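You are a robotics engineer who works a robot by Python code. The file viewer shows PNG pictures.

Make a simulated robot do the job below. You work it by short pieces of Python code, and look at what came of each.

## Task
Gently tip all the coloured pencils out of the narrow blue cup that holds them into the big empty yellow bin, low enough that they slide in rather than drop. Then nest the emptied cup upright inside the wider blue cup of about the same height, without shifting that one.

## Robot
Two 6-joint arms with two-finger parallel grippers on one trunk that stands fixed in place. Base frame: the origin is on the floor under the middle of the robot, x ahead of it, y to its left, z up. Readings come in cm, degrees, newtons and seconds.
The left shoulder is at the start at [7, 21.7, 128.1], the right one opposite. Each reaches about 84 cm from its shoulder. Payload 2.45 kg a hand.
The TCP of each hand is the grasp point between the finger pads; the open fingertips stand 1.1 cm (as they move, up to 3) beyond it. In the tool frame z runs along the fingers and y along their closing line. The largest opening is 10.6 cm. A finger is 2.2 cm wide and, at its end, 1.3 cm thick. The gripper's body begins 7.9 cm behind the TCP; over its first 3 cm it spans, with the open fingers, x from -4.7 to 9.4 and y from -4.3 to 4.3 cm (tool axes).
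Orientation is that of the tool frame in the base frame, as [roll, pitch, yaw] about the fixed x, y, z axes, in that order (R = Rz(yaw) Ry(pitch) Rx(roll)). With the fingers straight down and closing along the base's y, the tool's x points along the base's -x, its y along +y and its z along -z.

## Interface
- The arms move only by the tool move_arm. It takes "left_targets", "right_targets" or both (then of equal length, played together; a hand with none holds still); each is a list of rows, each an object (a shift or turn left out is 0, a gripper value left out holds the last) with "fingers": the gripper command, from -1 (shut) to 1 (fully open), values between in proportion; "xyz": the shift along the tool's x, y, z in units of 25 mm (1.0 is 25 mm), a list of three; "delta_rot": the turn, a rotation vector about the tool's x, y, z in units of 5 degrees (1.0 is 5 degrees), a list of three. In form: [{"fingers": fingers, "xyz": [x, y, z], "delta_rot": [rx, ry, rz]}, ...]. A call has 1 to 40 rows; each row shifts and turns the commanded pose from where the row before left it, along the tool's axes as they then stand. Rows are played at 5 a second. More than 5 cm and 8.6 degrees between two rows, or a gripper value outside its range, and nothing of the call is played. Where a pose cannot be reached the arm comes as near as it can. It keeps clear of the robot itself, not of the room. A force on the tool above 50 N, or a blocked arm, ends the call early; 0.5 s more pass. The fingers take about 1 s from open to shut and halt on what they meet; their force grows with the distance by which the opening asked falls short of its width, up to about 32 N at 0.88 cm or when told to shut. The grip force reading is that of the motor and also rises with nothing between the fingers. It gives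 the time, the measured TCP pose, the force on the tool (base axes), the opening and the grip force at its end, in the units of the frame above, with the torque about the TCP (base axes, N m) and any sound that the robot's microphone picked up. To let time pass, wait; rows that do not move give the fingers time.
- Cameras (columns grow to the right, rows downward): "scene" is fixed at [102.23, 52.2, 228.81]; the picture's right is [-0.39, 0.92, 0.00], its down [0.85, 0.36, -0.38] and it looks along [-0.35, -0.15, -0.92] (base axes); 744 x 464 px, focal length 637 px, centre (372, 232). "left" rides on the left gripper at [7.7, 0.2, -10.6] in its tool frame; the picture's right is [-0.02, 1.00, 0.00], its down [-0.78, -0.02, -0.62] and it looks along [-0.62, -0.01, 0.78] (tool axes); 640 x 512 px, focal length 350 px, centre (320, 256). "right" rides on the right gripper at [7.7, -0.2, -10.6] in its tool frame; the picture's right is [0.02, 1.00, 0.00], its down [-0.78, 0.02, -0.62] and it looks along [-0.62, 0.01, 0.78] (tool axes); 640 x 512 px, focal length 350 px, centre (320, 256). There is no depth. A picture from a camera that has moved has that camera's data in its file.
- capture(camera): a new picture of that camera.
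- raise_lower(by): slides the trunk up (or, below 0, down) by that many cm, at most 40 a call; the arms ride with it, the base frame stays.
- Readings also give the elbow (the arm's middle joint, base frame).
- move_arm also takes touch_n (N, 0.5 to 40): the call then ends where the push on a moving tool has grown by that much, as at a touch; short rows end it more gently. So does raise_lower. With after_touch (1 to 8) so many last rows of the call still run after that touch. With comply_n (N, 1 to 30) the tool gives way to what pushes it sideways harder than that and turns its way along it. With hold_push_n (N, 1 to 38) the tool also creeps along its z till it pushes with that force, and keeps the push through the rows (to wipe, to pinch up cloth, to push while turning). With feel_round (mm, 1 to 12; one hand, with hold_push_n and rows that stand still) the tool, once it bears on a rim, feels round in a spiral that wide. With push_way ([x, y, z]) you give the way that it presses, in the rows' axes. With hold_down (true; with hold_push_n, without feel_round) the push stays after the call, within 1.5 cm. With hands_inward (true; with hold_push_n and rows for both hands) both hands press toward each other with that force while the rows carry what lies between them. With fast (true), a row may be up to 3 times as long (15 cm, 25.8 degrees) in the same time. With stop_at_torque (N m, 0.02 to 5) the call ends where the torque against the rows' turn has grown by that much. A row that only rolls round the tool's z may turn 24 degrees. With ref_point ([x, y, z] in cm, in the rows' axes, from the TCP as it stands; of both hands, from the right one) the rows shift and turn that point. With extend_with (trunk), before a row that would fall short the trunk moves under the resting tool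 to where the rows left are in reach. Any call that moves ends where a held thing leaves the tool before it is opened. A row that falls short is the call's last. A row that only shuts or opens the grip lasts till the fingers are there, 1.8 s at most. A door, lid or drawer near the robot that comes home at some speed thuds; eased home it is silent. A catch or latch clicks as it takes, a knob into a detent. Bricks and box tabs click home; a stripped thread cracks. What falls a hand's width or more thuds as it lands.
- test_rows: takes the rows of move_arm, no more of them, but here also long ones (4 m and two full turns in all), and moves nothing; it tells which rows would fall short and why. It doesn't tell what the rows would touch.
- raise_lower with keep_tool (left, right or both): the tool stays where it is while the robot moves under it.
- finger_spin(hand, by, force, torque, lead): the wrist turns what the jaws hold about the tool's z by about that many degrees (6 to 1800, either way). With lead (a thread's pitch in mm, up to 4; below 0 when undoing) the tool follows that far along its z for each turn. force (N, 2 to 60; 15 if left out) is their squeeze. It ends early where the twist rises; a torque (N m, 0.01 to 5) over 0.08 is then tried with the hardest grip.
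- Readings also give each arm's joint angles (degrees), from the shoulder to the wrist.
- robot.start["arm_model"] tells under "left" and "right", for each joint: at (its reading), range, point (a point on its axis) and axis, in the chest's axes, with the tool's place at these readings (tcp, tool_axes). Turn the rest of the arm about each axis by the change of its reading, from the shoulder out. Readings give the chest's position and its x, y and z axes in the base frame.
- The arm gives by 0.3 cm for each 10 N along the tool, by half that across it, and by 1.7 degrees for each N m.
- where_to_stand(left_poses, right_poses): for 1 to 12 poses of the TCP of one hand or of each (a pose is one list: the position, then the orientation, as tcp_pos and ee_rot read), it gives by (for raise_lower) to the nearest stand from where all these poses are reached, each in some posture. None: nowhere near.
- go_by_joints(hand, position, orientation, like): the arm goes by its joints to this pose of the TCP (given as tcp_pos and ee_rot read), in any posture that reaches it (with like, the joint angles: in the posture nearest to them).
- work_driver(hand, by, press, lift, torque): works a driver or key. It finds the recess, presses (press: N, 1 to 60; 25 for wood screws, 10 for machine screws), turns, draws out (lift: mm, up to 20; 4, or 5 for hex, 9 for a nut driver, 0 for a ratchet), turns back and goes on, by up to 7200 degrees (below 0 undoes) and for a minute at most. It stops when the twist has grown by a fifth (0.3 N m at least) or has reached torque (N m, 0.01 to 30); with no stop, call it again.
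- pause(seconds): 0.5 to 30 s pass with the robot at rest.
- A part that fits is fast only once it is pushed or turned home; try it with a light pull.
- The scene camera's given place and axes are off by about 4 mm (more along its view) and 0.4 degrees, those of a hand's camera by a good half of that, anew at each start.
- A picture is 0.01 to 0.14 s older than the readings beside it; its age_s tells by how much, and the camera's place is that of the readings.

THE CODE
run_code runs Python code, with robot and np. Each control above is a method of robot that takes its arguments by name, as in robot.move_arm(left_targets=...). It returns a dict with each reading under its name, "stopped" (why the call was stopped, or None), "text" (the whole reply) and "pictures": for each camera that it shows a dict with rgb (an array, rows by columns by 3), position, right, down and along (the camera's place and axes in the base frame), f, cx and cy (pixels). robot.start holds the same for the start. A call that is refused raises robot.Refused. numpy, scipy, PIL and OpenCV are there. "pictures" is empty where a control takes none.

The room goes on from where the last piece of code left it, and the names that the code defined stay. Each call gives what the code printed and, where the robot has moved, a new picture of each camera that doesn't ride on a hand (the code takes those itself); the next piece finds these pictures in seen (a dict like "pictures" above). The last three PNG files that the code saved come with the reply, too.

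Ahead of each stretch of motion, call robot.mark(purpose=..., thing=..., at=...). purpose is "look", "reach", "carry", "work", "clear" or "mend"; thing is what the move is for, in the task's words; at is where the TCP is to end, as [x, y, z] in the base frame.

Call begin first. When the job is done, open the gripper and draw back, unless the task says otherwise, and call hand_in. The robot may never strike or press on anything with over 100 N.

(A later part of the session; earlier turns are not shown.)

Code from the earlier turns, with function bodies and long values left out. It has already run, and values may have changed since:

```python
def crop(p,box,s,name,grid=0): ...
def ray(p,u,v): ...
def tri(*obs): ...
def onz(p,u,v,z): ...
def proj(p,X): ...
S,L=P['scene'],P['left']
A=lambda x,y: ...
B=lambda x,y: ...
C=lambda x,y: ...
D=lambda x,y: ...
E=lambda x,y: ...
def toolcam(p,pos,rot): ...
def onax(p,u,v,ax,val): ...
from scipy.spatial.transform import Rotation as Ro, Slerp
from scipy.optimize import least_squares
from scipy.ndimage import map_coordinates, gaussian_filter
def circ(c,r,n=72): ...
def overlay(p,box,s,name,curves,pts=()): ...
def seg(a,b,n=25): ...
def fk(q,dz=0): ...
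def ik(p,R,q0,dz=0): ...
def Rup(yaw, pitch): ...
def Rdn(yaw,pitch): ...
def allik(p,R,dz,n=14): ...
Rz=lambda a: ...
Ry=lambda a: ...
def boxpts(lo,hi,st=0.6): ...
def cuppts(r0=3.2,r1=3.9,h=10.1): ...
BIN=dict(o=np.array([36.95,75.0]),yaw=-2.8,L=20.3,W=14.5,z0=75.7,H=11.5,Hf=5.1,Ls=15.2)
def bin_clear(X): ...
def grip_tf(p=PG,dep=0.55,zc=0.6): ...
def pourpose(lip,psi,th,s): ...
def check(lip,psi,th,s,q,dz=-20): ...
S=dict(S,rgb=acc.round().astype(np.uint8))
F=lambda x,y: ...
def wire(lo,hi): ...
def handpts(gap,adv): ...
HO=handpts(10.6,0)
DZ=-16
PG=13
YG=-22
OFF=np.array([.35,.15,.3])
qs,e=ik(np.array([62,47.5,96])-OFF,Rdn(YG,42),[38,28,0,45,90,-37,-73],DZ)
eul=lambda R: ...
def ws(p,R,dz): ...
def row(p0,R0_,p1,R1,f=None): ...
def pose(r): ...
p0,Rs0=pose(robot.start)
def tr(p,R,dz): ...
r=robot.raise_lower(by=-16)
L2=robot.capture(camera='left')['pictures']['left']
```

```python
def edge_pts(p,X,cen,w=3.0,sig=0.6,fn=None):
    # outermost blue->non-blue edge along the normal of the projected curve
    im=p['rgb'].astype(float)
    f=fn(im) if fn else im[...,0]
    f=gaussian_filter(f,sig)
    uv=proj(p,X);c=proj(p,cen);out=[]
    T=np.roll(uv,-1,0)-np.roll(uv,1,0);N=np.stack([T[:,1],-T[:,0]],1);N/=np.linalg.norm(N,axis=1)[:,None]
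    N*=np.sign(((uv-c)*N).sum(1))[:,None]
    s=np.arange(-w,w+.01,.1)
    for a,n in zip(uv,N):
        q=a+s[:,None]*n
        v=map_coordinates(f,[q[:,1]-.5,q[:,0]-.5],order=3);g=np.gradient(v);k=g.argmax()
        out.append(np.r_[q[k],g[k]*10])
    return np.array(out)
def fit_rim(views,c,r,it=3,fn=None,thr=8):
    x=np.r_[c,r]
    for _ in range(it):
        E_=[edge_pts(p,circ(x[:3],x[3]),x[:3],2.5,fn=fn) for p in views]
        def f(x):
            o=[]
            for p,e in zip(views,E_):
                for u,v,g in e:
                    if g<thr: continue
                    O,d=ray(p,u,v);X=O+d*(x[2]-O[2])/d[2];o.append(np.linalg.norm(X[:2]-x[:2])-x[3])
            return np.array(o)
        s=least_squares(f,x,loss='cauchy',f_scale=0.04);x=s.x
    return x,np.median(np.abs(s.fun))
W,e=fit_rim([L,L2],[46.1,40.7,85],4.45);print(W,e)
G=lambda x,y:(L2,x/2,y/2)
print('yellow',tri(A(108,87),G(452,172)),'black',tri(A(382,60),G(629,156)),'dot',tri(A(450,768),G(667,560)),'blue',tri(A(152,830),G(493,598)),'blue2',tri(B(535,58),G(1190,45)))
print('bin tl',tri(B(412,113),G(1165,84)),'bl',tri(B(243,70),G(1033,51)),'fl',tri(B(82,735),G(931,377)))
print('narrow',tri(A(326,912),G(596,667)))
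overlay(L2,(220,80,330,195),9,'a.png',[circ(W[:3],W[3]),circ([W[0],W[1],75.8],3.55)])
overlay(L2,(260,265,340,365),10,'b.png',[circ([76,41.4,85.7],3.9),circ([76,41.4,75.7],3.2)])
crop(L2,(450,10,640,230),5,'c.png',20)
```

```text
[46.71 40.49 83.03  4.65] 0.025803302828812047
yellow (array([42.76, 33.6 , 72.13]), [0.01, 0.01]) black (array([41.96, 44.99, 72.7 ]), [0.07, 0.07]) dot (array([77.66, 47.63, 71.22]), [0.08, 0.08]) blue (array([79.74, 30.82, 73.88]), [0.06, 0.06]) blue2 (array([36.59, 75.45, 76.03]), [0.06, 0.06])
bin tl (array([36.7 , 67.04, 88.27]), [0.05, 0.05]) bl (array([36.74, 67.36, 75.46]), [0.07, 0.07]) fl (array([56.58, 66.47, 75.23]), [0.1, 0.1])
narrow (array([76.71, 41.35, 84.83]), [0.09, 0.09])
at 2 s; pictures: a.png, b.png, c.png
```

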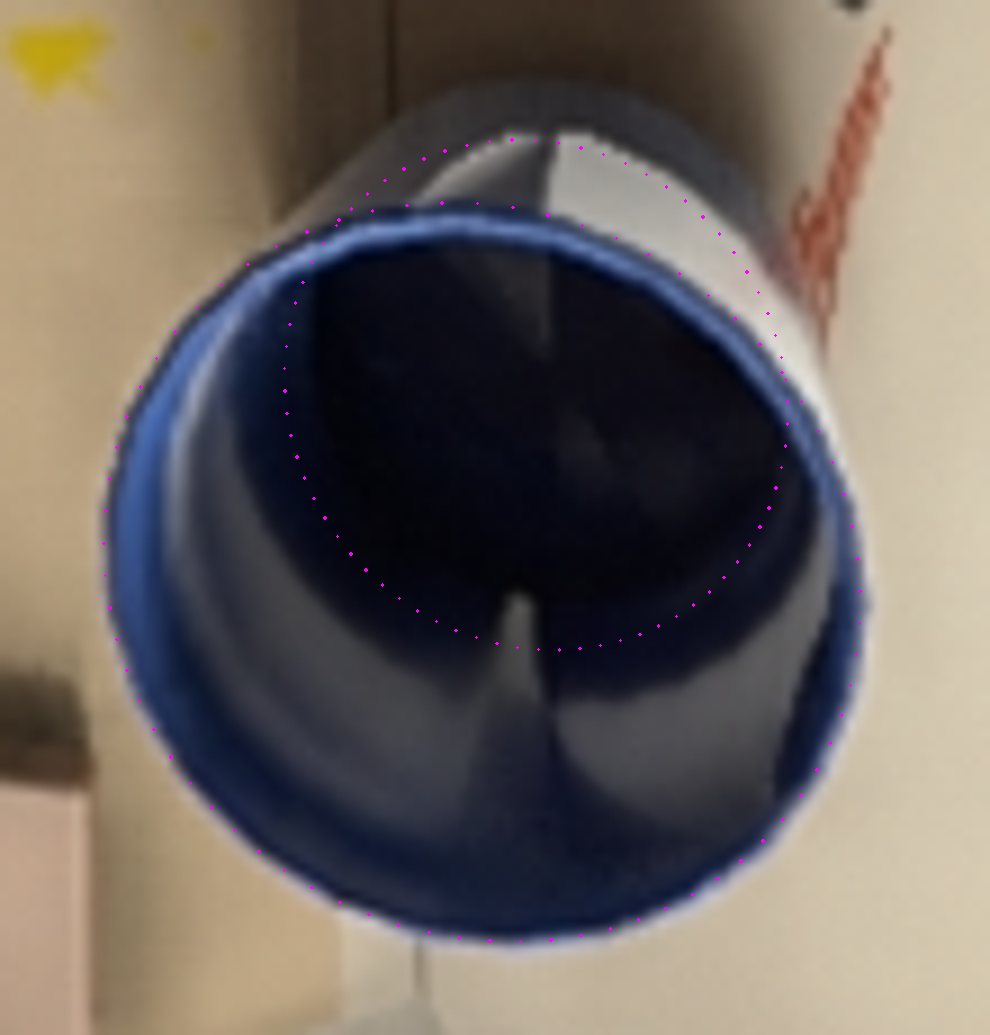

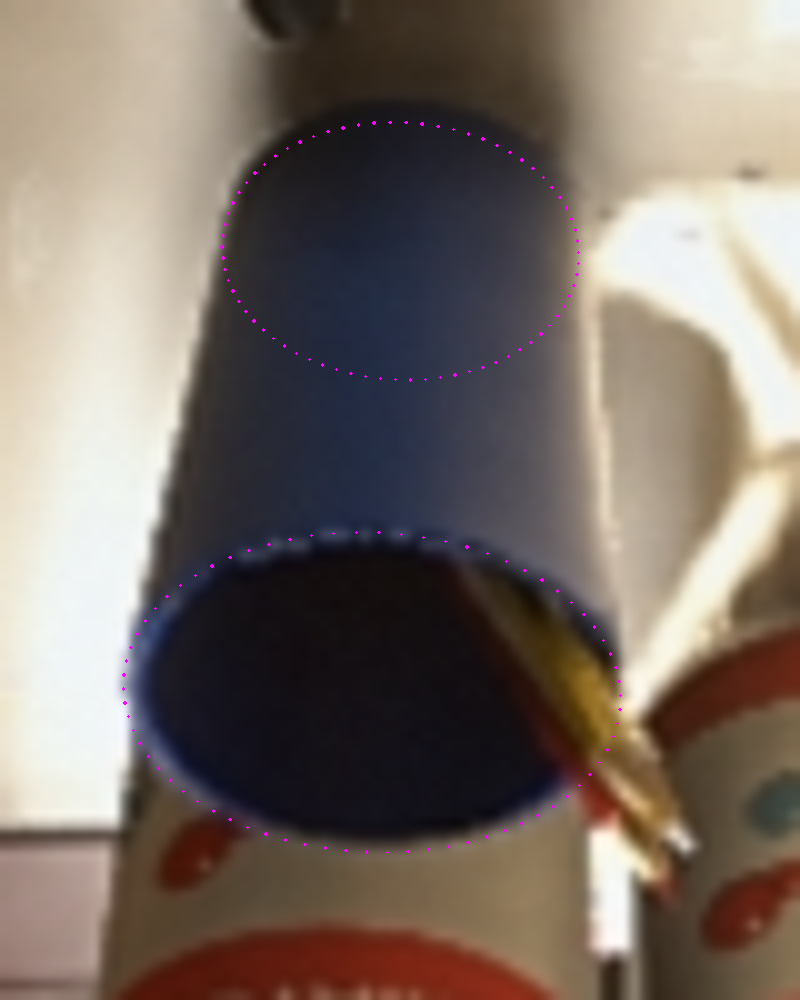

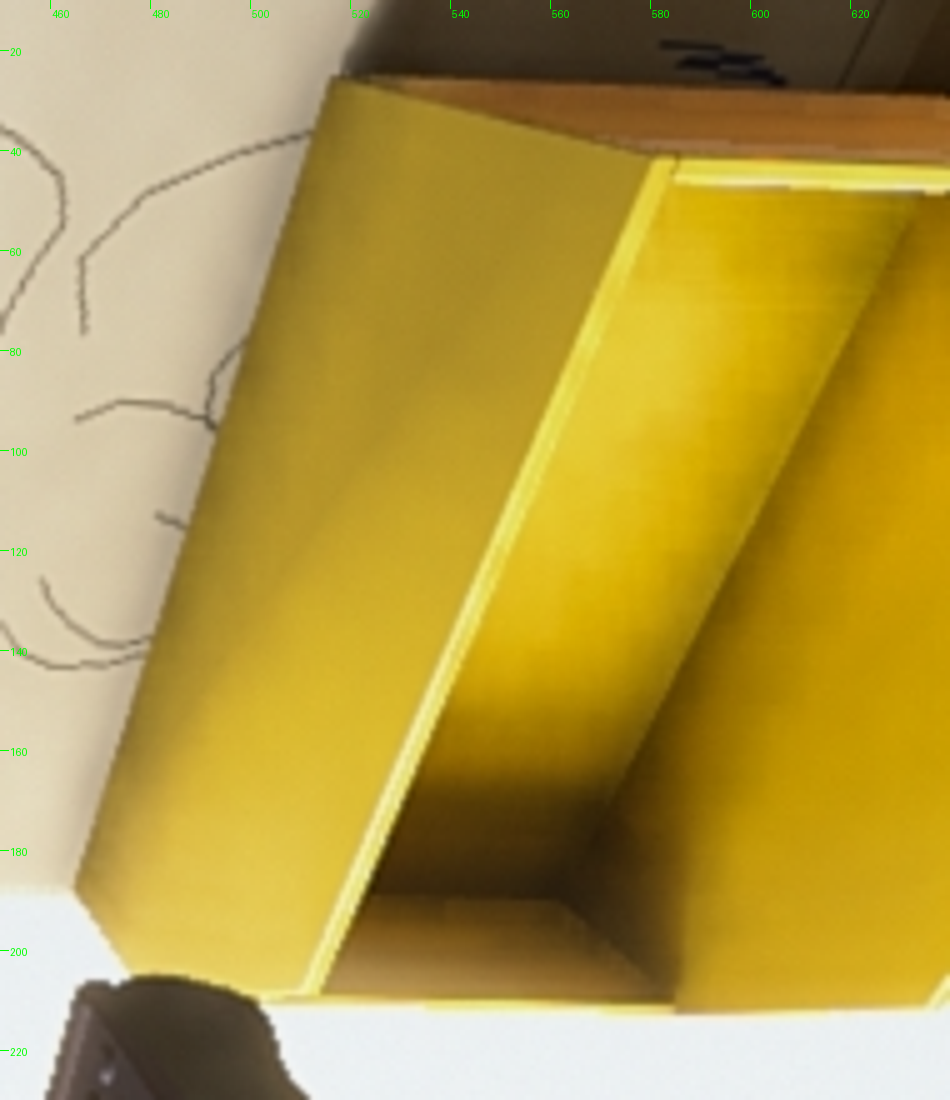

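```python
ps=np.array([62,47.3,95.5]);Rst=Rdn(YG,44)
qs,e=ik(ps-OFF,Rst,qs,DZ);print(qs,e)
r=robot.go_by_joints(hand='left',position=ps.tolist(),orientation=eul(Rst),like=[float(v) for v in qs]);print(r['text'])
def snap(n=3):
    rs=[robot.capture(camera='left') for _ in range(n)]
    p=dict(rs[-1]['pictures']['left']);p['rgb']=np.mean([x['pictures']['left']['rgb'] for x in rs[1:]],0).round().astype(np.uint8)
    return p
L3=snap();r3=r
crop(L3,(0,0,640,512),2,'a.png',40)
```

```text
[ 28.98  56.16   0.    80.95  74.73 -73.13 -28.77] 3.057239306667283e-12
t: 5.8
left_tcp_pos: [62.01, 47.28, 95.51]
left_ee_rot: [-179.6, 45.8, 158.5]
left_wrist_force: [-0.7, -0.8, -0.1]
left_moment: [-0.03, 0.03, 0.03]
left_finger_gap: 10.6
left_finger_force: 0.1
left_joint angles: [28.8, 56.3, 0.0, 81.2, 74.9, -73.0, -28.4]
left_elbow: [17.5, 46.15, 99.05]
right_tcp_pos: [64.07, -21.53, 86.76]
right_ee_rot: [-179.9, -0.2, -180.0]
right_wrist_force: [0.0, -0.3, -0.2]
right_moment: [0.01, 0.04, -0.02]
right_finger_gap: 10.6
right_finger_force: 0.0
right_joint angles: [55.4, -0.1, 0.0, 59.0, -0.1, -114.3, 0.0]
right_elbow: [33.23, -21.58, 97.75]
trunk travel left (down, up): [-59.3, 34.7]
chest position: [0.3, 0.11, 112.48]
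chest axes: [[1.0, 0.0, -0.0035], [0.0, 1.0, -0.0012], [0.0035, 0.0012, 1.0]]
at 6 s; pictures: scene, a.png
```

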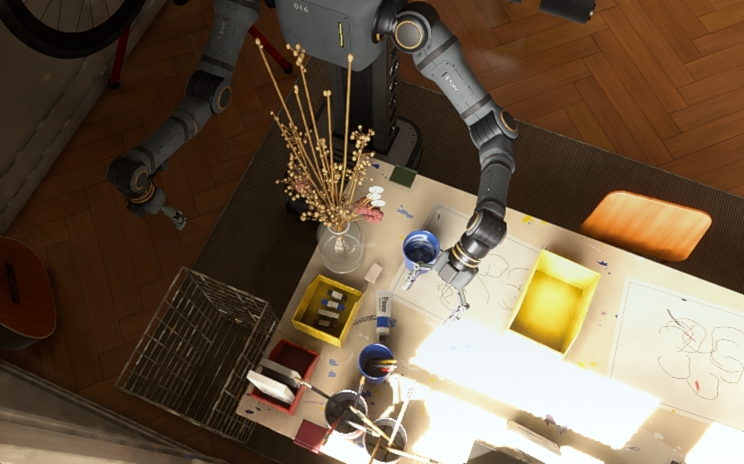

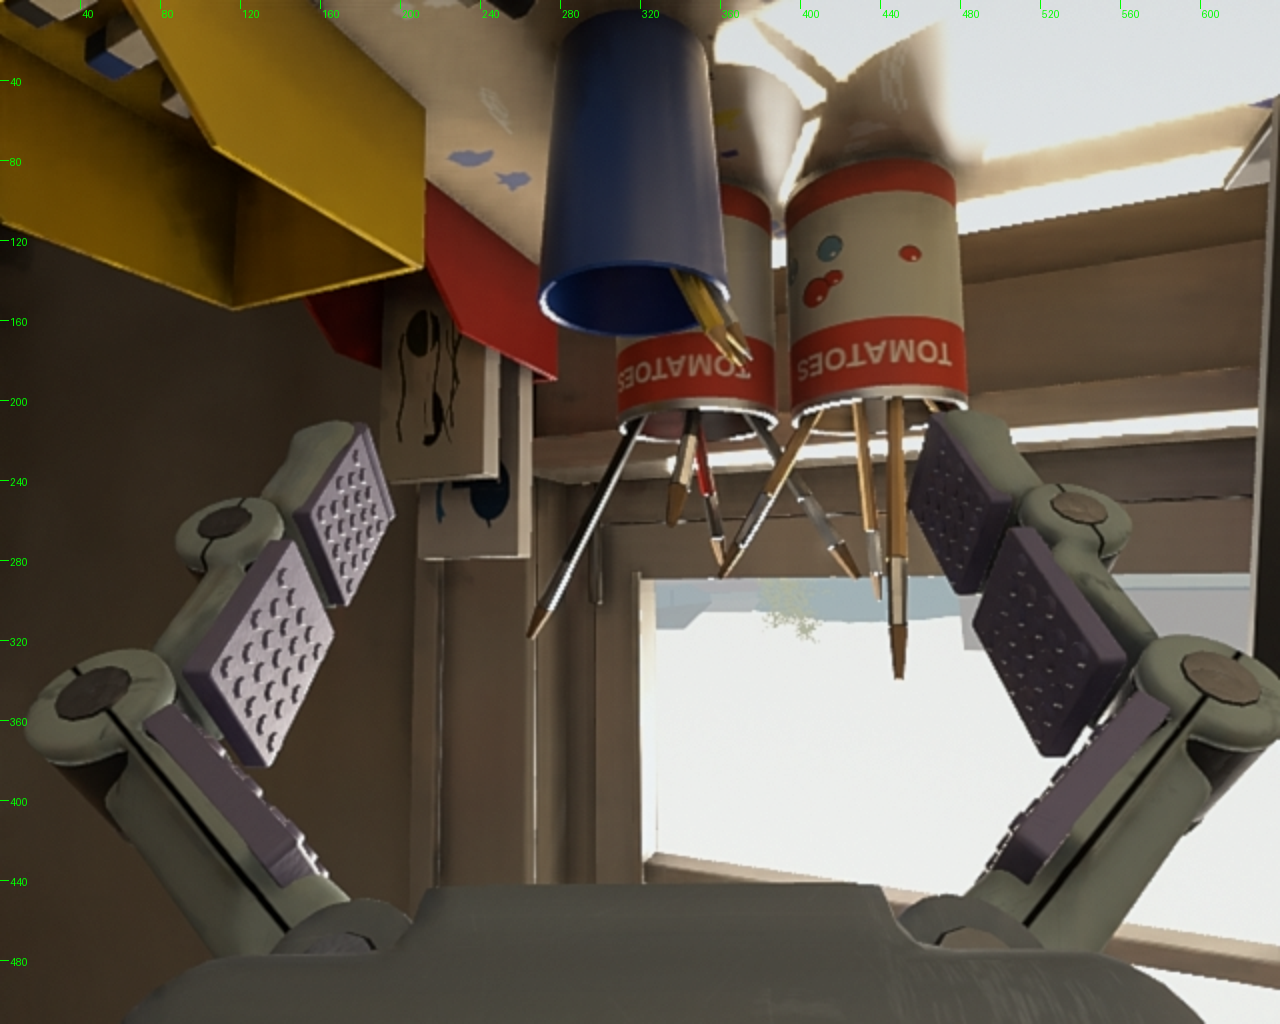

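```python
H=lambda x,y:(L3,x/2,y/2)
print('blue',tri(A(152,830),G(493,598),H(471,157)),tri(A(174,866),G(506,617),H(513,180)))
print('can dot',tri((L,220+575/5,220+336/5),G(676,691),H(830,247)),tri((L,220+665/5,220+353/5),G(719,697),H(910,253)))
print('small bin corner',tri(A(130,859),G(473,631),H(424,268)))
print('brush',tri((L,299,324),G(588,812),H(672,526)))
overlay(L3,(255,0,395,195),6,'a.png',[circ([76,41.4,85.7],3.9),circ([76,41.4,75.7],3.2)])
g=dict(L3,rgb=(255*(L3['rgb']/255)**0.6).astype(np.uint8))
crop(g,(260,120,390,195),11,'b.png',10)
```

```text
blue (array([78.66, 31.13, 75.09]), [0.13, 0.15, 0.08]) (array([81.2 , 32.02, 75.15]), [0.12, 0.13, 0.06])
can dot (array([86.9 , 48.08, 79.63]), [0.07, 0.11, 0.04]) (array([86.86, 52.05, 80.67]), [0.19, 0.29, 0.13])
small bin corner (array([74.6 , 31.56, 82.87]), [0.12, 0.13, 0.04])
brush (array([81.63, 40.93, 94.55]), [0.19, 0.22, 0.12])
at 6 s; pictures: a.png, b.png
```

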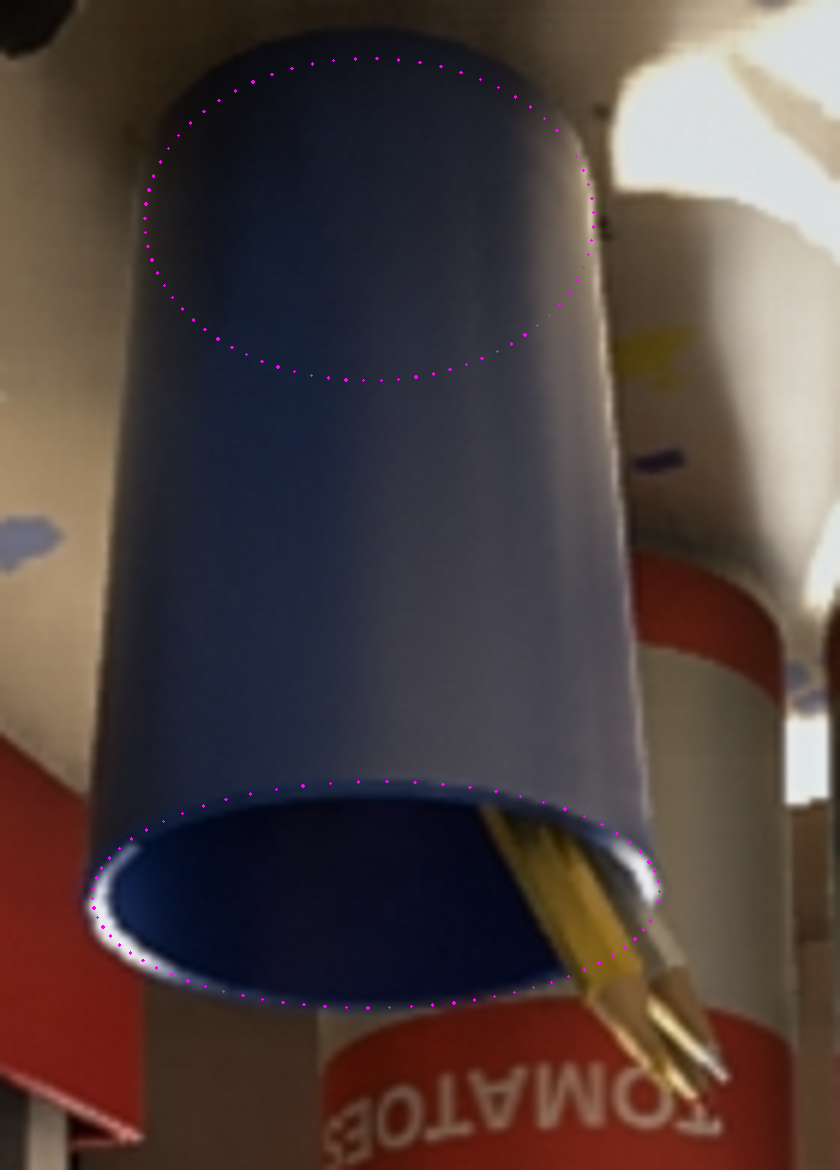

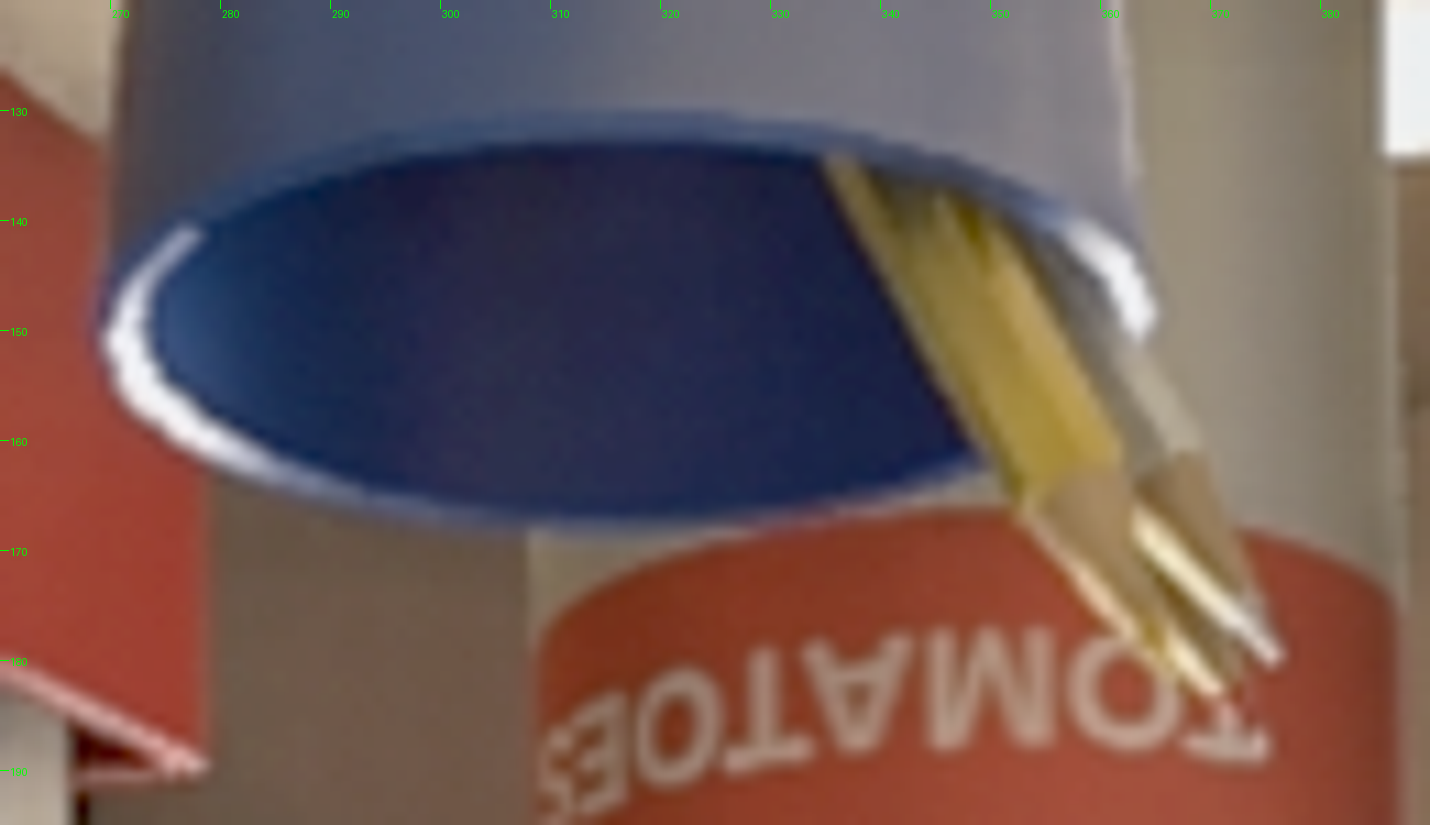

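```python
SB=lambda x,y:(S,490+x/8,235+y/8)
SC=lambda x,y:(S,290+x/7,335+y/7)
LC=lambda x,y:(L,220+x/5,220+y/5)
GB=lambda x,y:(L2,450+x/5,10+y/5)
HA=lambda x,y:(L3,255+x/6,y/6)
HB=lambda x,y:(L3,260+x/11,120+y/11)
obs={
 't_yellow':[A(108,87),C(432,158),G(452,172)],
 't_black':[A(382,60),C(714,248),G(629,156)],
 't_dot':[A(450,768),C(438,1118),G(667,560)],
 't_y2':[A(580,740),C(645,1157),G(750,549)],
 't_b1':[A(152,830),SC(302,194),G(493,598),H(471,157)],
 't_b2':[A(174,866),SC(294,273),G(506,617),H(513,180)],
 't_b3':[(L,394,176.5),D(910,625),G(823,443)],
 't_b4':[(L,380,185),D(852,632),G(783,463)],
 't_e1':[A(606,396),D(991,450),G(768,357)] ,
 't_pink':[E(520,62),(S,440+547/5,360+295/5)],
 't_scr':[E(1010,30),(S,440+968/5,360+443/5)],
 't_d2':[B(805,817),(S,440+843/5,360+177/5)],
 'bin_tr':[B(412,113),SB(418,110),GB(654,156)],
 'bin_tl':[B(1008,133),SB(889,315)],
 't_bin_br':[B(243,70),GB(330,76)],
 't_bin_fr':[B(82,735),GB(76,887)],
 'bin_fl':[B(553,812),SB(592,957),GB(675,1010)],
 'bin_fr':[B(140,801),SB(147,752)],
 'bin_sl':[B(700,772),SB(708,800),GB(935,1005)],
 'bin_sr':[B(229,760),GB(310,995),SB(235,595)],
 'sbin':[A(130,859),G(473,631),H(424,268)],
 'brush':[LC(396,524),G(588,812),H(672,526),SC(515,288)],
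 'brush2':[LC(68,771),H(530,637),SC(30,298)],
 'can1':[LC(575,336),G(676,691),H(830,247)],
 'can2':[LC(665,353),G(719,697),H(910,253)],
 'ytip':[SC(754,185),HB(1228,703),(L2,260+69.5,265+85.2)],
 'wtip':[SC(750,225),HB(1282,663)],
}
obs['t_e1']=[A(613,272),D(991,450),G(862,292)]
obs['t_e1']=[(L,409,112),D(991,450),G(862,292)]
del obs['t_pink']
def adj(p,w,t):
    # w,t in the camera's own axes
    M=np.stack([p['right'],p['down'],p['along']],1);M2=M@Ro.from_rotvec(np.radians(w)).as_matrix()
    return dict(p,position=p['position']+M@t,right=M2[:,0],down=M2[:,1],along=M2[:,2])
def bundle(obs,hv):
    names=list(obs);X0=np.array([tri(*obs[n])[0] for n in names]);nv=len(hv)
    def cams(x):
        c={id(S):adj(S,x[:3],x[3:6])}
        for i,p in enumerate(hv): c[id(p)]=adj(p,x[6:9]+x[13+6*i:16+6*i],x[9:12]+x[16+6*i:19+6*i])
        return c
    n0=13+6*nv
    def f(x):
        c=cams(x);X=x[n0:].reshape(-1,3)
        o=[x[:3]/.3,x[3:6]/[.35,.35,.7],x[6:9]/.2,x[9:12]/[.2,.2,.35],(x[13:n0].reshape(-1,6)/[.12,.12,.12,.07,.07,.07]).ravel()]
        for n,Xn in zip(names,X):
            for p,u,v in obs[n]: o.append((proj(c[id(p)],Xn)-[u,v])/.5)
            if n.startswith('t_'): o.append([(Xn[2]-x[12])/.04])
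        return np.concatenate(o)
    x0=np.r_[np.zeros(n0),X0.ravel()];x0[12]=75
    s=least_squares(f,x0,loss='soft_l1');x=s.x;c=cams(x)
    print('scene',x[:6],'mount',x[6:12],'table',x[12])
    X=dict(zip(names,x[n0:].reshape(-1,3)))
    for n in names: print(n,X[n],[round(float(np.linalg.norm(proj(c[id(p)],X[n])-[u,v])),1) for p,u,v in obs[n]])
    return x,c,X
xb,cm,XB=bundle(obs,[L,L2,L3])
Sa,La,L2a,L3a=[cm[id(p)] for p in (S,L,L2,L3)]
W,e=fit_rim([Sa,La,L2a],[46.2,40.7,84.5],4.45,fn=lambda im:im[...,0]-im[...,2]*0.6);print('wide',W,e)
print('narrow',tri((Sa,)+C(252,1024)[1:],(La,)+A(326,912)[1:]))
overlay(L3a,(255,0,395,195),5,'a.png',[circ([76,41.4,85.6],3.9),circ([76,41.4,xb[12]],3.25)])
overlay(L2a,(220,80,330,195),7,'b.png',[circ(W[:3],W[3]),circ([W[0],W[1],xb[12]],3.9)])
overlay(Sa,(395,220,450,280),14,'c.png',[circ(W[:3],W[3]),circ([W[0],W[1],xb[12]],3.9)])
```

```text
scene [-0.01 -0.34  0.    0.05  0.02  0.13] mount [ 0.02 -0.03  0.08  0.01 -0.08 -0.13] table 74.91400637135534
t_yellow [42.05 34.23 74.91] [0.2, 0.1, 0.2]
t_black [41.39 45.06 74.92] [0.3, 0.3, 0.2]
t_dot [74.73 47.55 74.91] [0.5, 0.4, 2.0]
t_y2 [73.21 54.61 74.91] [0.5, 0.2, 0.4]
t_b1 [78.61 31.09 74.91] [0.3, 0.4, 0.4, 0.2]
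t_b2 [81.23 31.96 74.92] [0.1, 0.3, 0.2, 0.1]
t_b3 [62.23 59.55 74.91] [0.5, 0.3, 0.2]
t_b4 [64.   56.65 74.91] [1.4, 0.6, 0.2]
t_e1 [50.17 60.59 74.92] [1.1, 0.9, 0.4]
t_scr [ 69.73 102.49  74.92] [0.1, 0.1]
t_d2 [60.36 94.18 74.92] [0.2, 0.2]
bin_tr [36.63 67.48 87.42] [0.2, 0.2, 0.1]
bin_tl [37.42 81.98 87.2 ] [0.1, 0.2]
t_bin_br [36.63 67.6  74.91] [0.1, 0.1]
t_bin_fr [56.52 66.58 74.91] [0.4, 0.3]
bin_fl [57.1  80.52 81.29] [1.3, 0.1, 0.5]
bin_fr [56.35 66.76 81.35] [0.0, 0.0]
bin_sl [53.35 81.07 87.24] [0.8, 0.2, 0.3]
bin_sr [52.8  67.03 87.12] [1.2, 0.4, 0.2]
sbin [74.61 31.5  82.72] [0.4, 0.8, 0.2]
brush [81.68 40.87 94.47] [1.1, 0.9, 0.4, 0.2]
brush2 [ 88.27  28.82 100.5 ] [0.1, 0.1, 0.3]
can1 [86.96 48.1  79.48] [0.5, 0.3, 0.2]
can2 [86.71 52.05 80.7 ] [0.4, 0.9, 0.1]
ytip [75.11 46.18 89.22] [0.8, 0.2, 1.2]
wtip [76.16 46.31 88.63] [0.1, 0.0]
wide [46.17 40.65 84.26  4.53] 0.021896952217053123
narrow (array([76.16, 41.31, 85.15]), [0.01, 0.01])
at 6 s; pictures: a.png, b.png, c.png
```

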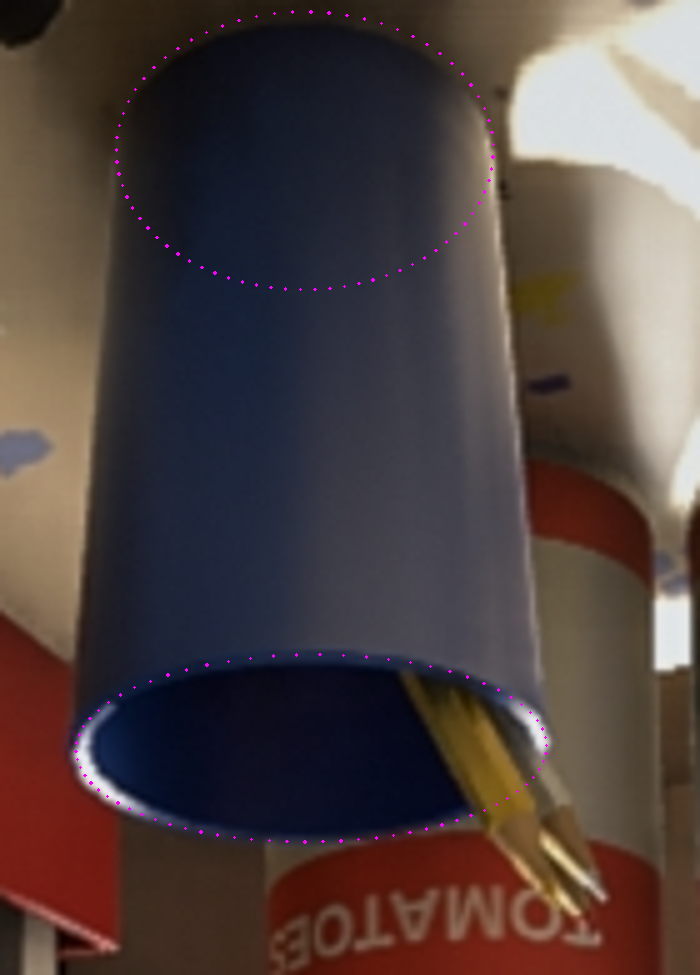

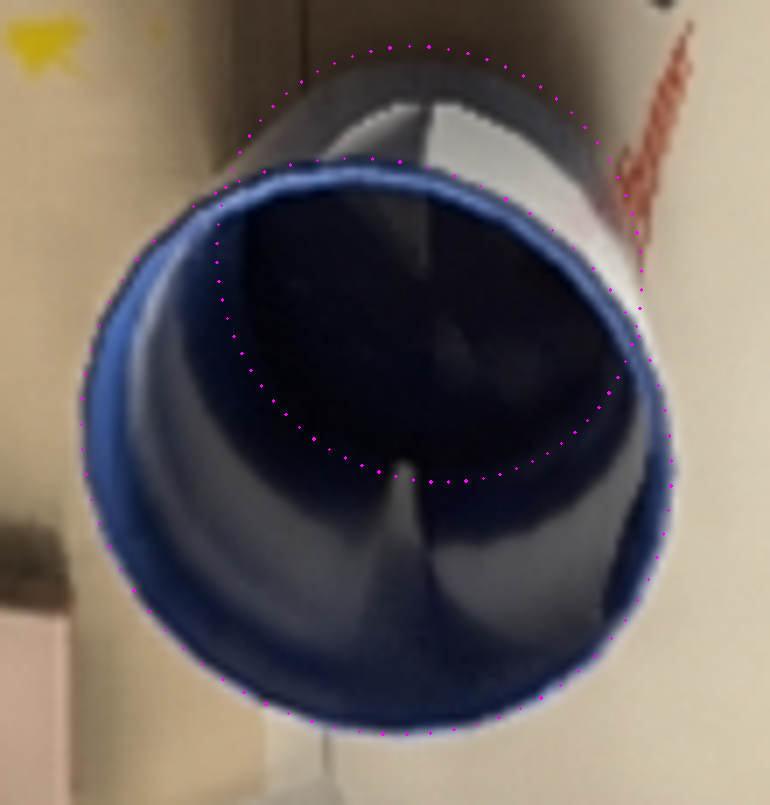

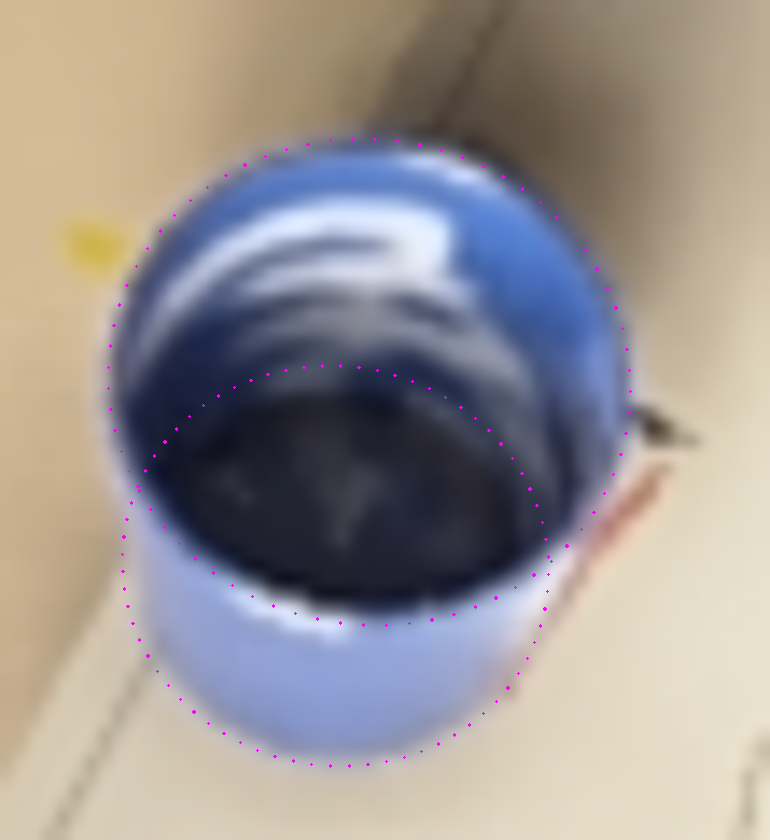

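```python
from scipy.interpolate import PchipInterpolator
BIN.update(o=np.array([37.02,74.76]),yaw=-3.0,L=20.0,W=14.5,z0=74.95,H=12.4,Hf=6.4,Ls=16.1)
NC=np.array([76.15,41.3,85.45]);WC=np.array([46.17,40.65,84.26])
CP=cuppts(3.2,3.95,10.5)
Rct,tct=grip_tf(PG,0.45,0.55)
pg=NC+Rz(YG)@tct;Rg=Rdn(YG,PG)
cur=[ps.copy(),Rst.copy()]
def rows_for(poses,fs=None):
    p,R=cur;o=[]
    for i,(p1,R1) in enumerate(poses):
        o.append(row(p,R,p1,R1,None if fs is None else fs[i]));p,R=np.array(p1),R1
    return o
def brief(r):
    print('t',r['t'],'stopped',r['stopped'],{k:r[k] for k in r if k.startswith('left_')},'chest',r['chest position'])
    extra=[l for l in r['text'].split('\n') if not l.startswith(('left_','right_','t:','chest','trunk'))];print(extra)
def play(poses,fs=None,**kw):
    r=robot.move_arm(left_targets=rows_for(poses,fs),**kw);brief(r)
    p,R=pose(r)
    if r['stopped']: cur[:]=[p,R]
    else: cur[:]=[np.array(poses[-1][0],float),poses[-1][1]]
    print('err',p-cur[0],np.degrees(Ro.from_matrix(R@cur[1].T).as_rotvec()))
    return r
ease=lambda t:t*t*(3-2*t)
fw=Rz(YG)[:,0]
P1=ps+fw*4+[0,0,-4];P2=pg-fw*7+[0,0,0.3]
poses=[]
for t in ease(np.linspace(0,1,13)[1:]):
    p=(1-t)**3*ps+3*t*(1-t)**2*P1+3*t*t*(1-t)*P2+t**3*pg
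    poses.append((p,Rdn(YG,PG+(44-PG)*(1-t)**1.3)))
q=qs
for p,R in poses:
    q,e=ik(p-OFF,R,q,DZ);pts=fk(q,DZ)[2]+OFF;Hh=HO@R.T+p
    rim=circ(WC,4.53);fa=seg(pts[3],pts[5])
    d=np.hypot(np.maximum(np.linalg.norm(Hh[:,:2]-WC[:2],axis=1)-4.53,0),np.maximum(Hh[:,2]-WC[2],0)).min()
    print(p,q.round(0),'e %.2f hand-wide %.1f forearm axis-wide %.1f minz %.1f'%(e,d,np.linalg.norm(fa[:,None]-rim[None],axis=2).min(),Hh[:,2].min()))
t=robot.test_rows(left_targets=rows_for(poses))['text'];print(t)
```

```text
[62.22 47.21 95.26] [ 28.  56.   0.  81.  75. -72. -29.] e 0.00 hand-wide 11.7 forearm axis-wide 23.5 minz 93.7
[62.82 46.96 94.58] [ 27.  55.   0.  80.  76. -69. -30.] e 0.00 hand-wide 10.6 forearm axis-wide 22.7 minz 93.0
[63.73 46.58 93.5 ] [ 26.  54.   0.  80.  78. -64. -33.] e 0.00 hand-wide 9.0 forearm axis-wide 21.3 minz 91.7
[64.89 46.08 92.11] [ 25.  52.   0.  78.  79. -59. -36.] e 0.00 hand-wide 7.3 forearm axis-wide 19.3 minz 89.3
[66.25 45.49 90.52] [ 24.  49.   0.  75.  81. -54. -41.] e 0.00 hand-wide 6.2 forearm axis-wide 16.8 minz 86.8
[67.78 44.82 88.92] [ 25.  45.   0.  71.  84. -50. -48.] e 0.00 hand-wide 5.5 forearm axis-wide 14.2 minz 84.2
[69.44 44.1  87.5 ] [ 27.  41.   0.  66.  87. -47. -56.] e 0.00 hand-wide 5.7 forearm axis-wide 11.6 minz 81.9
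[71.16 43.36 86.38] [ 30.  37.   0.  59.  90. -45. -64.] e 0.00 hand-wide 6.6 forearm axis-wide 9.5 minz 80.1
[72.82 42.66 85.66] [ 34.  34.   0.  53.  93. -45. -71.] e 0.00 hand-wide 6.0 forearm axis-wide 8.1 minz 78.8
[74.26 42.07 85.28] [ 38.  31.   0.  47.  95. -44. -77.] e 0.00 hand-wide 5.6 forearm axis-wide 7.4 minz 78.1
[75.27 41.65 85.15] [ 41.  30.   0.  42.  97. -44. -81.] e 0.00 hand-wide 5.4 forearm axis-wide 7.2 minz 77.8
[75.65 41.5  85.12] [ 42.  29.   0.  40.  97. -45. -82.] e 0.00 hand-wide 5.4 forearm axis-wide 7.2 minz 77.7
every row is in reach
at 6 s; pictures: scene
```

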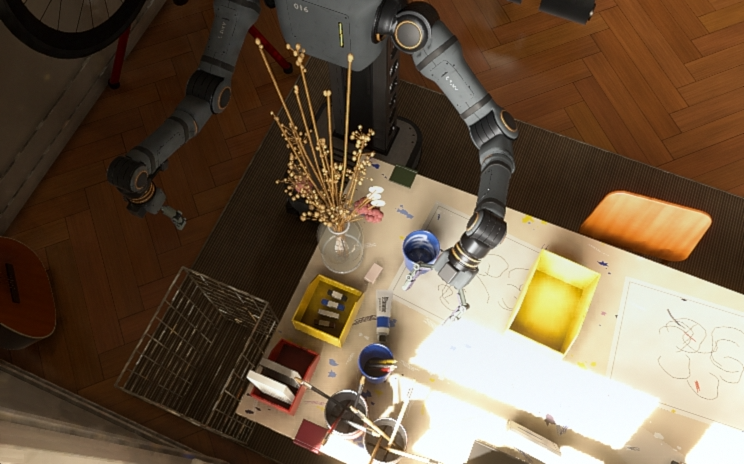

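```python
poses=[]
for t in 0.93*ease(np.linspace(0,1,12)[1:]):
    p=(1-t)**3*ps+3*t*(1-t)**2*P1+3*t*t*(1-t)*P2+t**3*pg
    poses.append((p,Rdn(YG,PG+(44-PG)*(1-t)**1.3)))
robot.mark(purpose='reach',thing='narrow blue cup with the coloured pencils',at=pg.tolist())
r=play(poses);r4=r
L4=snap()
mount=lambda p:adj(p,xb[6:9],xb[9:12])
overlay(mount(L4),(0,0,640,512),2,'a.png',[circ(NC,3.95),circ([NC[0],NC[1],74.95],3.2)])
```

```text
t 8.5 stopped None {'left_tcp_pos': [74.33, 41.91, 85.19], 'left_ee_rot': [179.4, 75.8, 157.2], 'left_wrist_force': [0.0, -0.3, -0.6], 'left_moment': [0.0, 0.0, -0.01], 'left_finger_gap': 10.6, 'left_finger_force': 0.2, 'left_joint angles': [37.7, 31.3, 0.0, 46.4, 95.7, -44.4, -77.7], 'left_elbow': [25.02, 37.03, 93.79]} chest [0.53, 0.17, 112.53]
["left joints allow a turn about the tool's z of: [90.0, -250.0]"]
err [-0.   -0.13 -0.08] [ 0.22  0.15 -0.22]
at 8 s; pictures: scene, a.png
```

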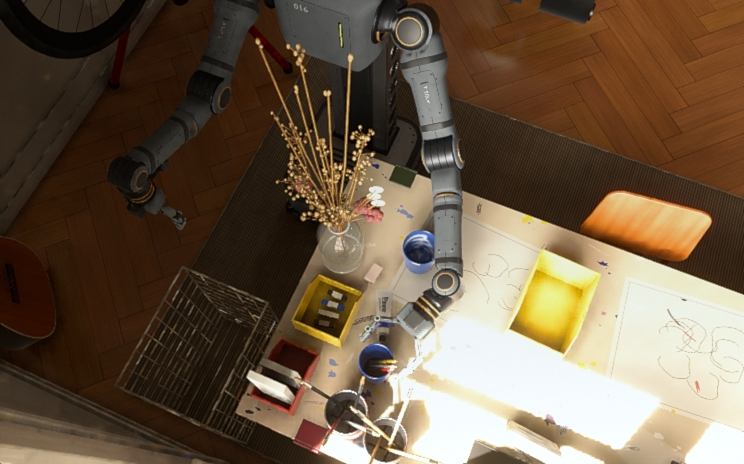

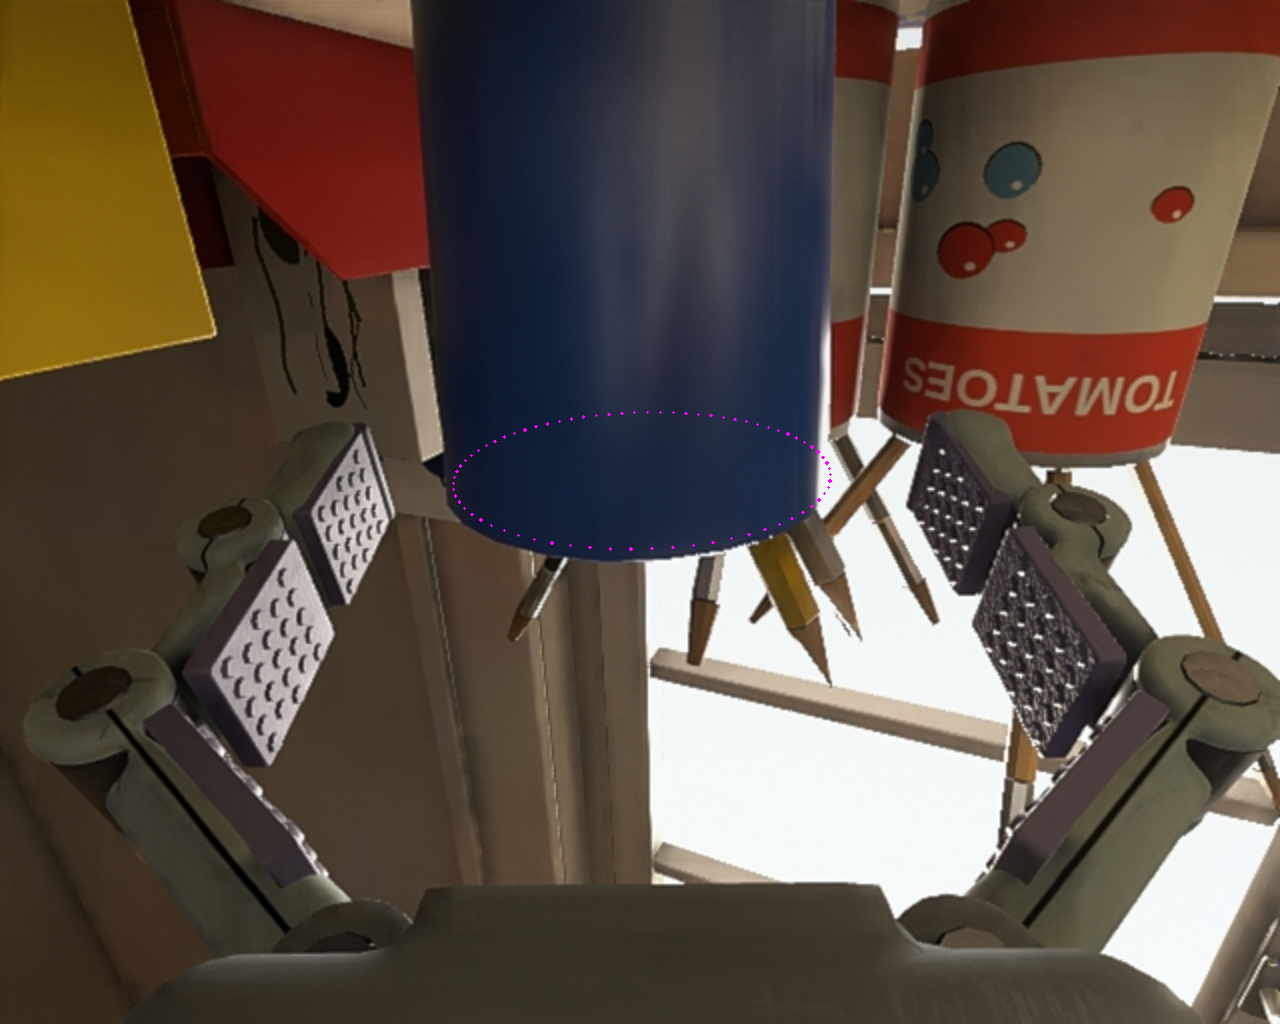

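```python
I=lambda x,y:(L4,x/2,y/2)
obs['can1'].append(I(1012,170));obs['can2'].append(I(1172,205));obs['sbin'].append(I(216,335))
obs['ytip'].append(I(831,687));obs['wtip'].append(I(861,640));obs['brush'].append(I(694,665));obs['brush2'].append(I(512,641))
obs['t_dot']=obs['t_dot'][:2]
def bundle(obs,hv,show=True):
    names=list(obs);X0=np.array([tri(*obs[n])[0] for n in names]);nv=len(hv)
    def cams(x):
        c={id(S):adj(S,x[:3],x[3:6])}
        for i,p in enumerate(hv): c[id(p)]=adj(p,x[6:9]+x[13+6*i:16+6*i],x[9:12]+x[16+6*i:19+6*i])
        return c
    n0=13+6*nv
    def f(x):
        c=cams(x);X=x[n0:].reshape(-1,3)
        o=[x[:3]/.3,x[3:6]/[.35,.35,.7],x[6:9]/.2,x[9:12]/[.2,.2,.35],(x[13:n0].reshape(-1,6)/[.12,.12,.12,.07,.07,.07]).ravel()]
        o.append([(x[9]+5.5*np.radians(x[7])+.2)/.05,(x[9]+13*np.radians(x[7])+.235)/.05])
        for n,Xn in zip(names,X):
            for p,u,v in obs[n]: o.append((proj(c[id(p)],Xn)-[u,v])/.5)
            if n.startswith('t_'): o.append([(Xn[2]-x[12])/.04])
        return np.concatenate(o)
    x0=np.r_[np.zeros(n0),X0.ravel()];x0[12]=75
    s=least_squares(f,x0,loss='soft_l1');x=s.x;c=cams(x)
    print('scene',x[:6],'mount',x[6:12],'table',x[12]);print(x[13:n0].reshape(-1,6))
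    X=dict(zip(names,x[n0:].reshape(-1,3)))
    for n in names:
        if not n.startswith('t_') or 'bin' in n: print(n,X[n],[round(float(np.linalg.norm(proj(c[id(p)],X[n])-[u,v])),1) for p,u,v in obs[n]])
    return x,c,X
xb,cm,XB=bundle(obs,[L,L2,L3,L4])
Sa,La,L2a,L3a,L4a=[cm[id(p)] for p in (S,L,L2,L3,L4)]
W,e=fit_rim([Sa,La,L2a],[46.2,40.5,84.3],4.5,fn=lambda im:im[...,0]-im[...,2]*0.6);print('wide',W,e)
rimobs=[(L3a,)+HB(*xy)[1:] for xy in [(100,335),(1158,312),(620,108),(620,534),(300,165),(280,487),(950,160),(850,508)]]+[(L4a,)+I(*xy)[1:] for xy in [(447,495),(470,527),(520,549),(620,561),(700,556),(770,536),(805,515),(818,485)]]+[(La,)+A(*xy)[1:] for xy in [(246,912),(407,912),(326,851),(326,973)]]+[(Sa,)+C(*xy)[1:] for xy in [(128,1022),(376,1022),(252,900),(252,1147)]]
def f(x):
    o=[]
    for p,u,v in rimobs: o.append(np.linalg.norm(proj(p,circ(x[:3],x[3],3000))-[u,v],axis=1).min())
    return np.array(o)
s=least_squares(f,np.r_[NC,3.95],diff_step=1e-4);print('narrow',s.x,s.fun)
overlay(L4a,(140,160,540,360),3,'a.png',[circ(s.x[:3],s.x[3])])
```

```text
scene [ 0.05 -0.39 -0.03 -0.   -0.08  0.32] mount [ 0.11 -0.09 -0.03 -0.2  -0.13 -0.22] table 74.9123298001938
[[ 0.08  0.03  0.06  0.   -0.01  0.02]
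 [-0.04 -0.03  0.01 -0.03 -0.   -0.03]
 [-0.08  0.01 -0.03 -0.03  0.02 -0.01]
 [ 0.08 -0.02 -0.04  0.08 -0.02  0.01]]
bin_tr [36.43 67.18 87.45] [0.2, 0.2, 0.1]
bin_tl [37.2  81.67 87.22] [0.0, 0.1]
t_bin_br [36.41 67.3  74.91] [0.2, 0.1]
t_bin_fr [56.28 66.28 74.91] [0.4, 0.3]
bin_fl [56.87 80.22 81.25] [1.4, 0.1, 0.5]
bin_fr [56.13 66.47 81.35] [0.1, 0.1]
bin_sl [53.12 80.77 87.21] [0.7, 0.2, 0.3]
bin_sr [52.58 66.75 87.11] [1.1, 0.4, 0.1]
sbin [74.4  31.26 82.73] [0.3, 0.9, 0.1, 0.0]
brush [81.47 40.63 94.45] [1.1, 1.0, 0.2, 0.2, 0.1]
brush2 [ 87.98  28.66 100.56] [0.1, 0.4, 0.7, 0.6]
can1 [86.45 47.9  79.61] [0.6, 0.6, 0.2, 0.2]
can2 [86.63 51.81 80.56] [0.3, 1.1, 0.5, 0.1]
ytip [74.97 45.71 89.15] [0.6, 2.9, 2.6, 0.7]
wtip [76.   46.08 88.59] [0.2, 0.2, 0.1]
wide [45.99 40.37 84.27  4.52] 0.020962515103326584
narrow [75.91 41.05 85.5   3.91] [0.6  1.74 0.82 0.45 0.11 0.7  0.18 0.09 0.09 0.81 0.18 0.08 0.62 0.2  0.04 1.34 0.26 0.13 0.32 0.6  0.29 0.22 0.05 0.39]
at 8 s; pictures: a.png
```

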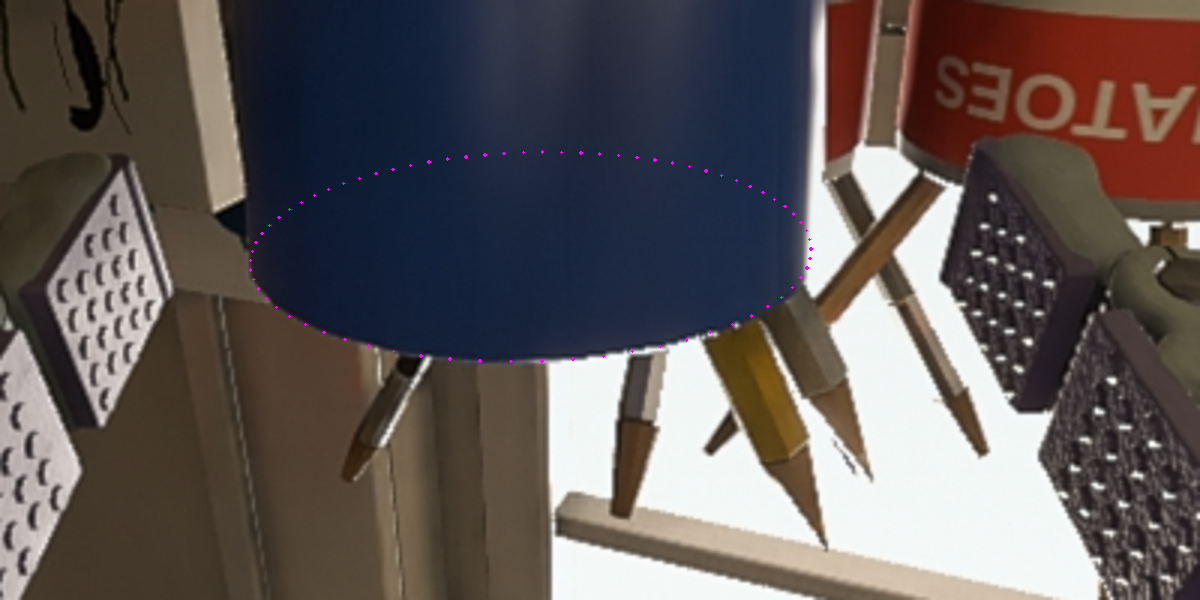

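```python
NC=s.x[:3].copy();WC=W[:3].copy()
BIN.update(o=np.array([36.81,74.45]),yaw=-3.0)
lat=Rz(YG)[:,1]
pa=cur[0].copy();pg=pa+fw*1.35-lat*0.33;pg[2]=85.2
fg=lambda gap:gap/5.3-1
robot.mark(purpose='reach',thing='narrow blue cup with the coloured pencils',at=pg.tolist())
poses=[(pa+(pg-pa)*.55,Rdn(YG,PG+.4)),(pg,Rg),(pg,Rg),(pg,Rg),(pg,Rg)]
r=play(poses,[fg(9.8),fg(9.0),fg(8.1),fg(7.05),fg(7.05)]);r5=r
L5=snap()
overlay(mount(L5),(0,0,640,512),2,'a.png',[circ(NC,3.91)])
```

```text
t 10.3 stopped None {'left_tcp_pos': [75.39, 41.31, 85.2], 'left_ee_rot': [-179.5, 77.2, 158.2], 'left_wrist_force': [0.7, 0.1, -0.3], 'left_mean force': [-0.03, 0.13, 0.51], 'left_moment': [-0.01, 0.01, 0.0], 'left_finger_gap': 7.7, 'left_finger_force': 18.6, 'left_joint angles': [40.6, 29.5, 0.0, 41.9, 97.1, -44.3, -81.5], 'left_elbow': [26.04, 36.43, 94.38]} chest [0.54, 0.16, 112.53]
["left joints allow a turn about the tool's z of: [90.0, -250.0]"]
err [-0.07  0.08  0.  ] [-0.18 -0.14 -0.29]
at 10 s; pictures: scene, a.png
```

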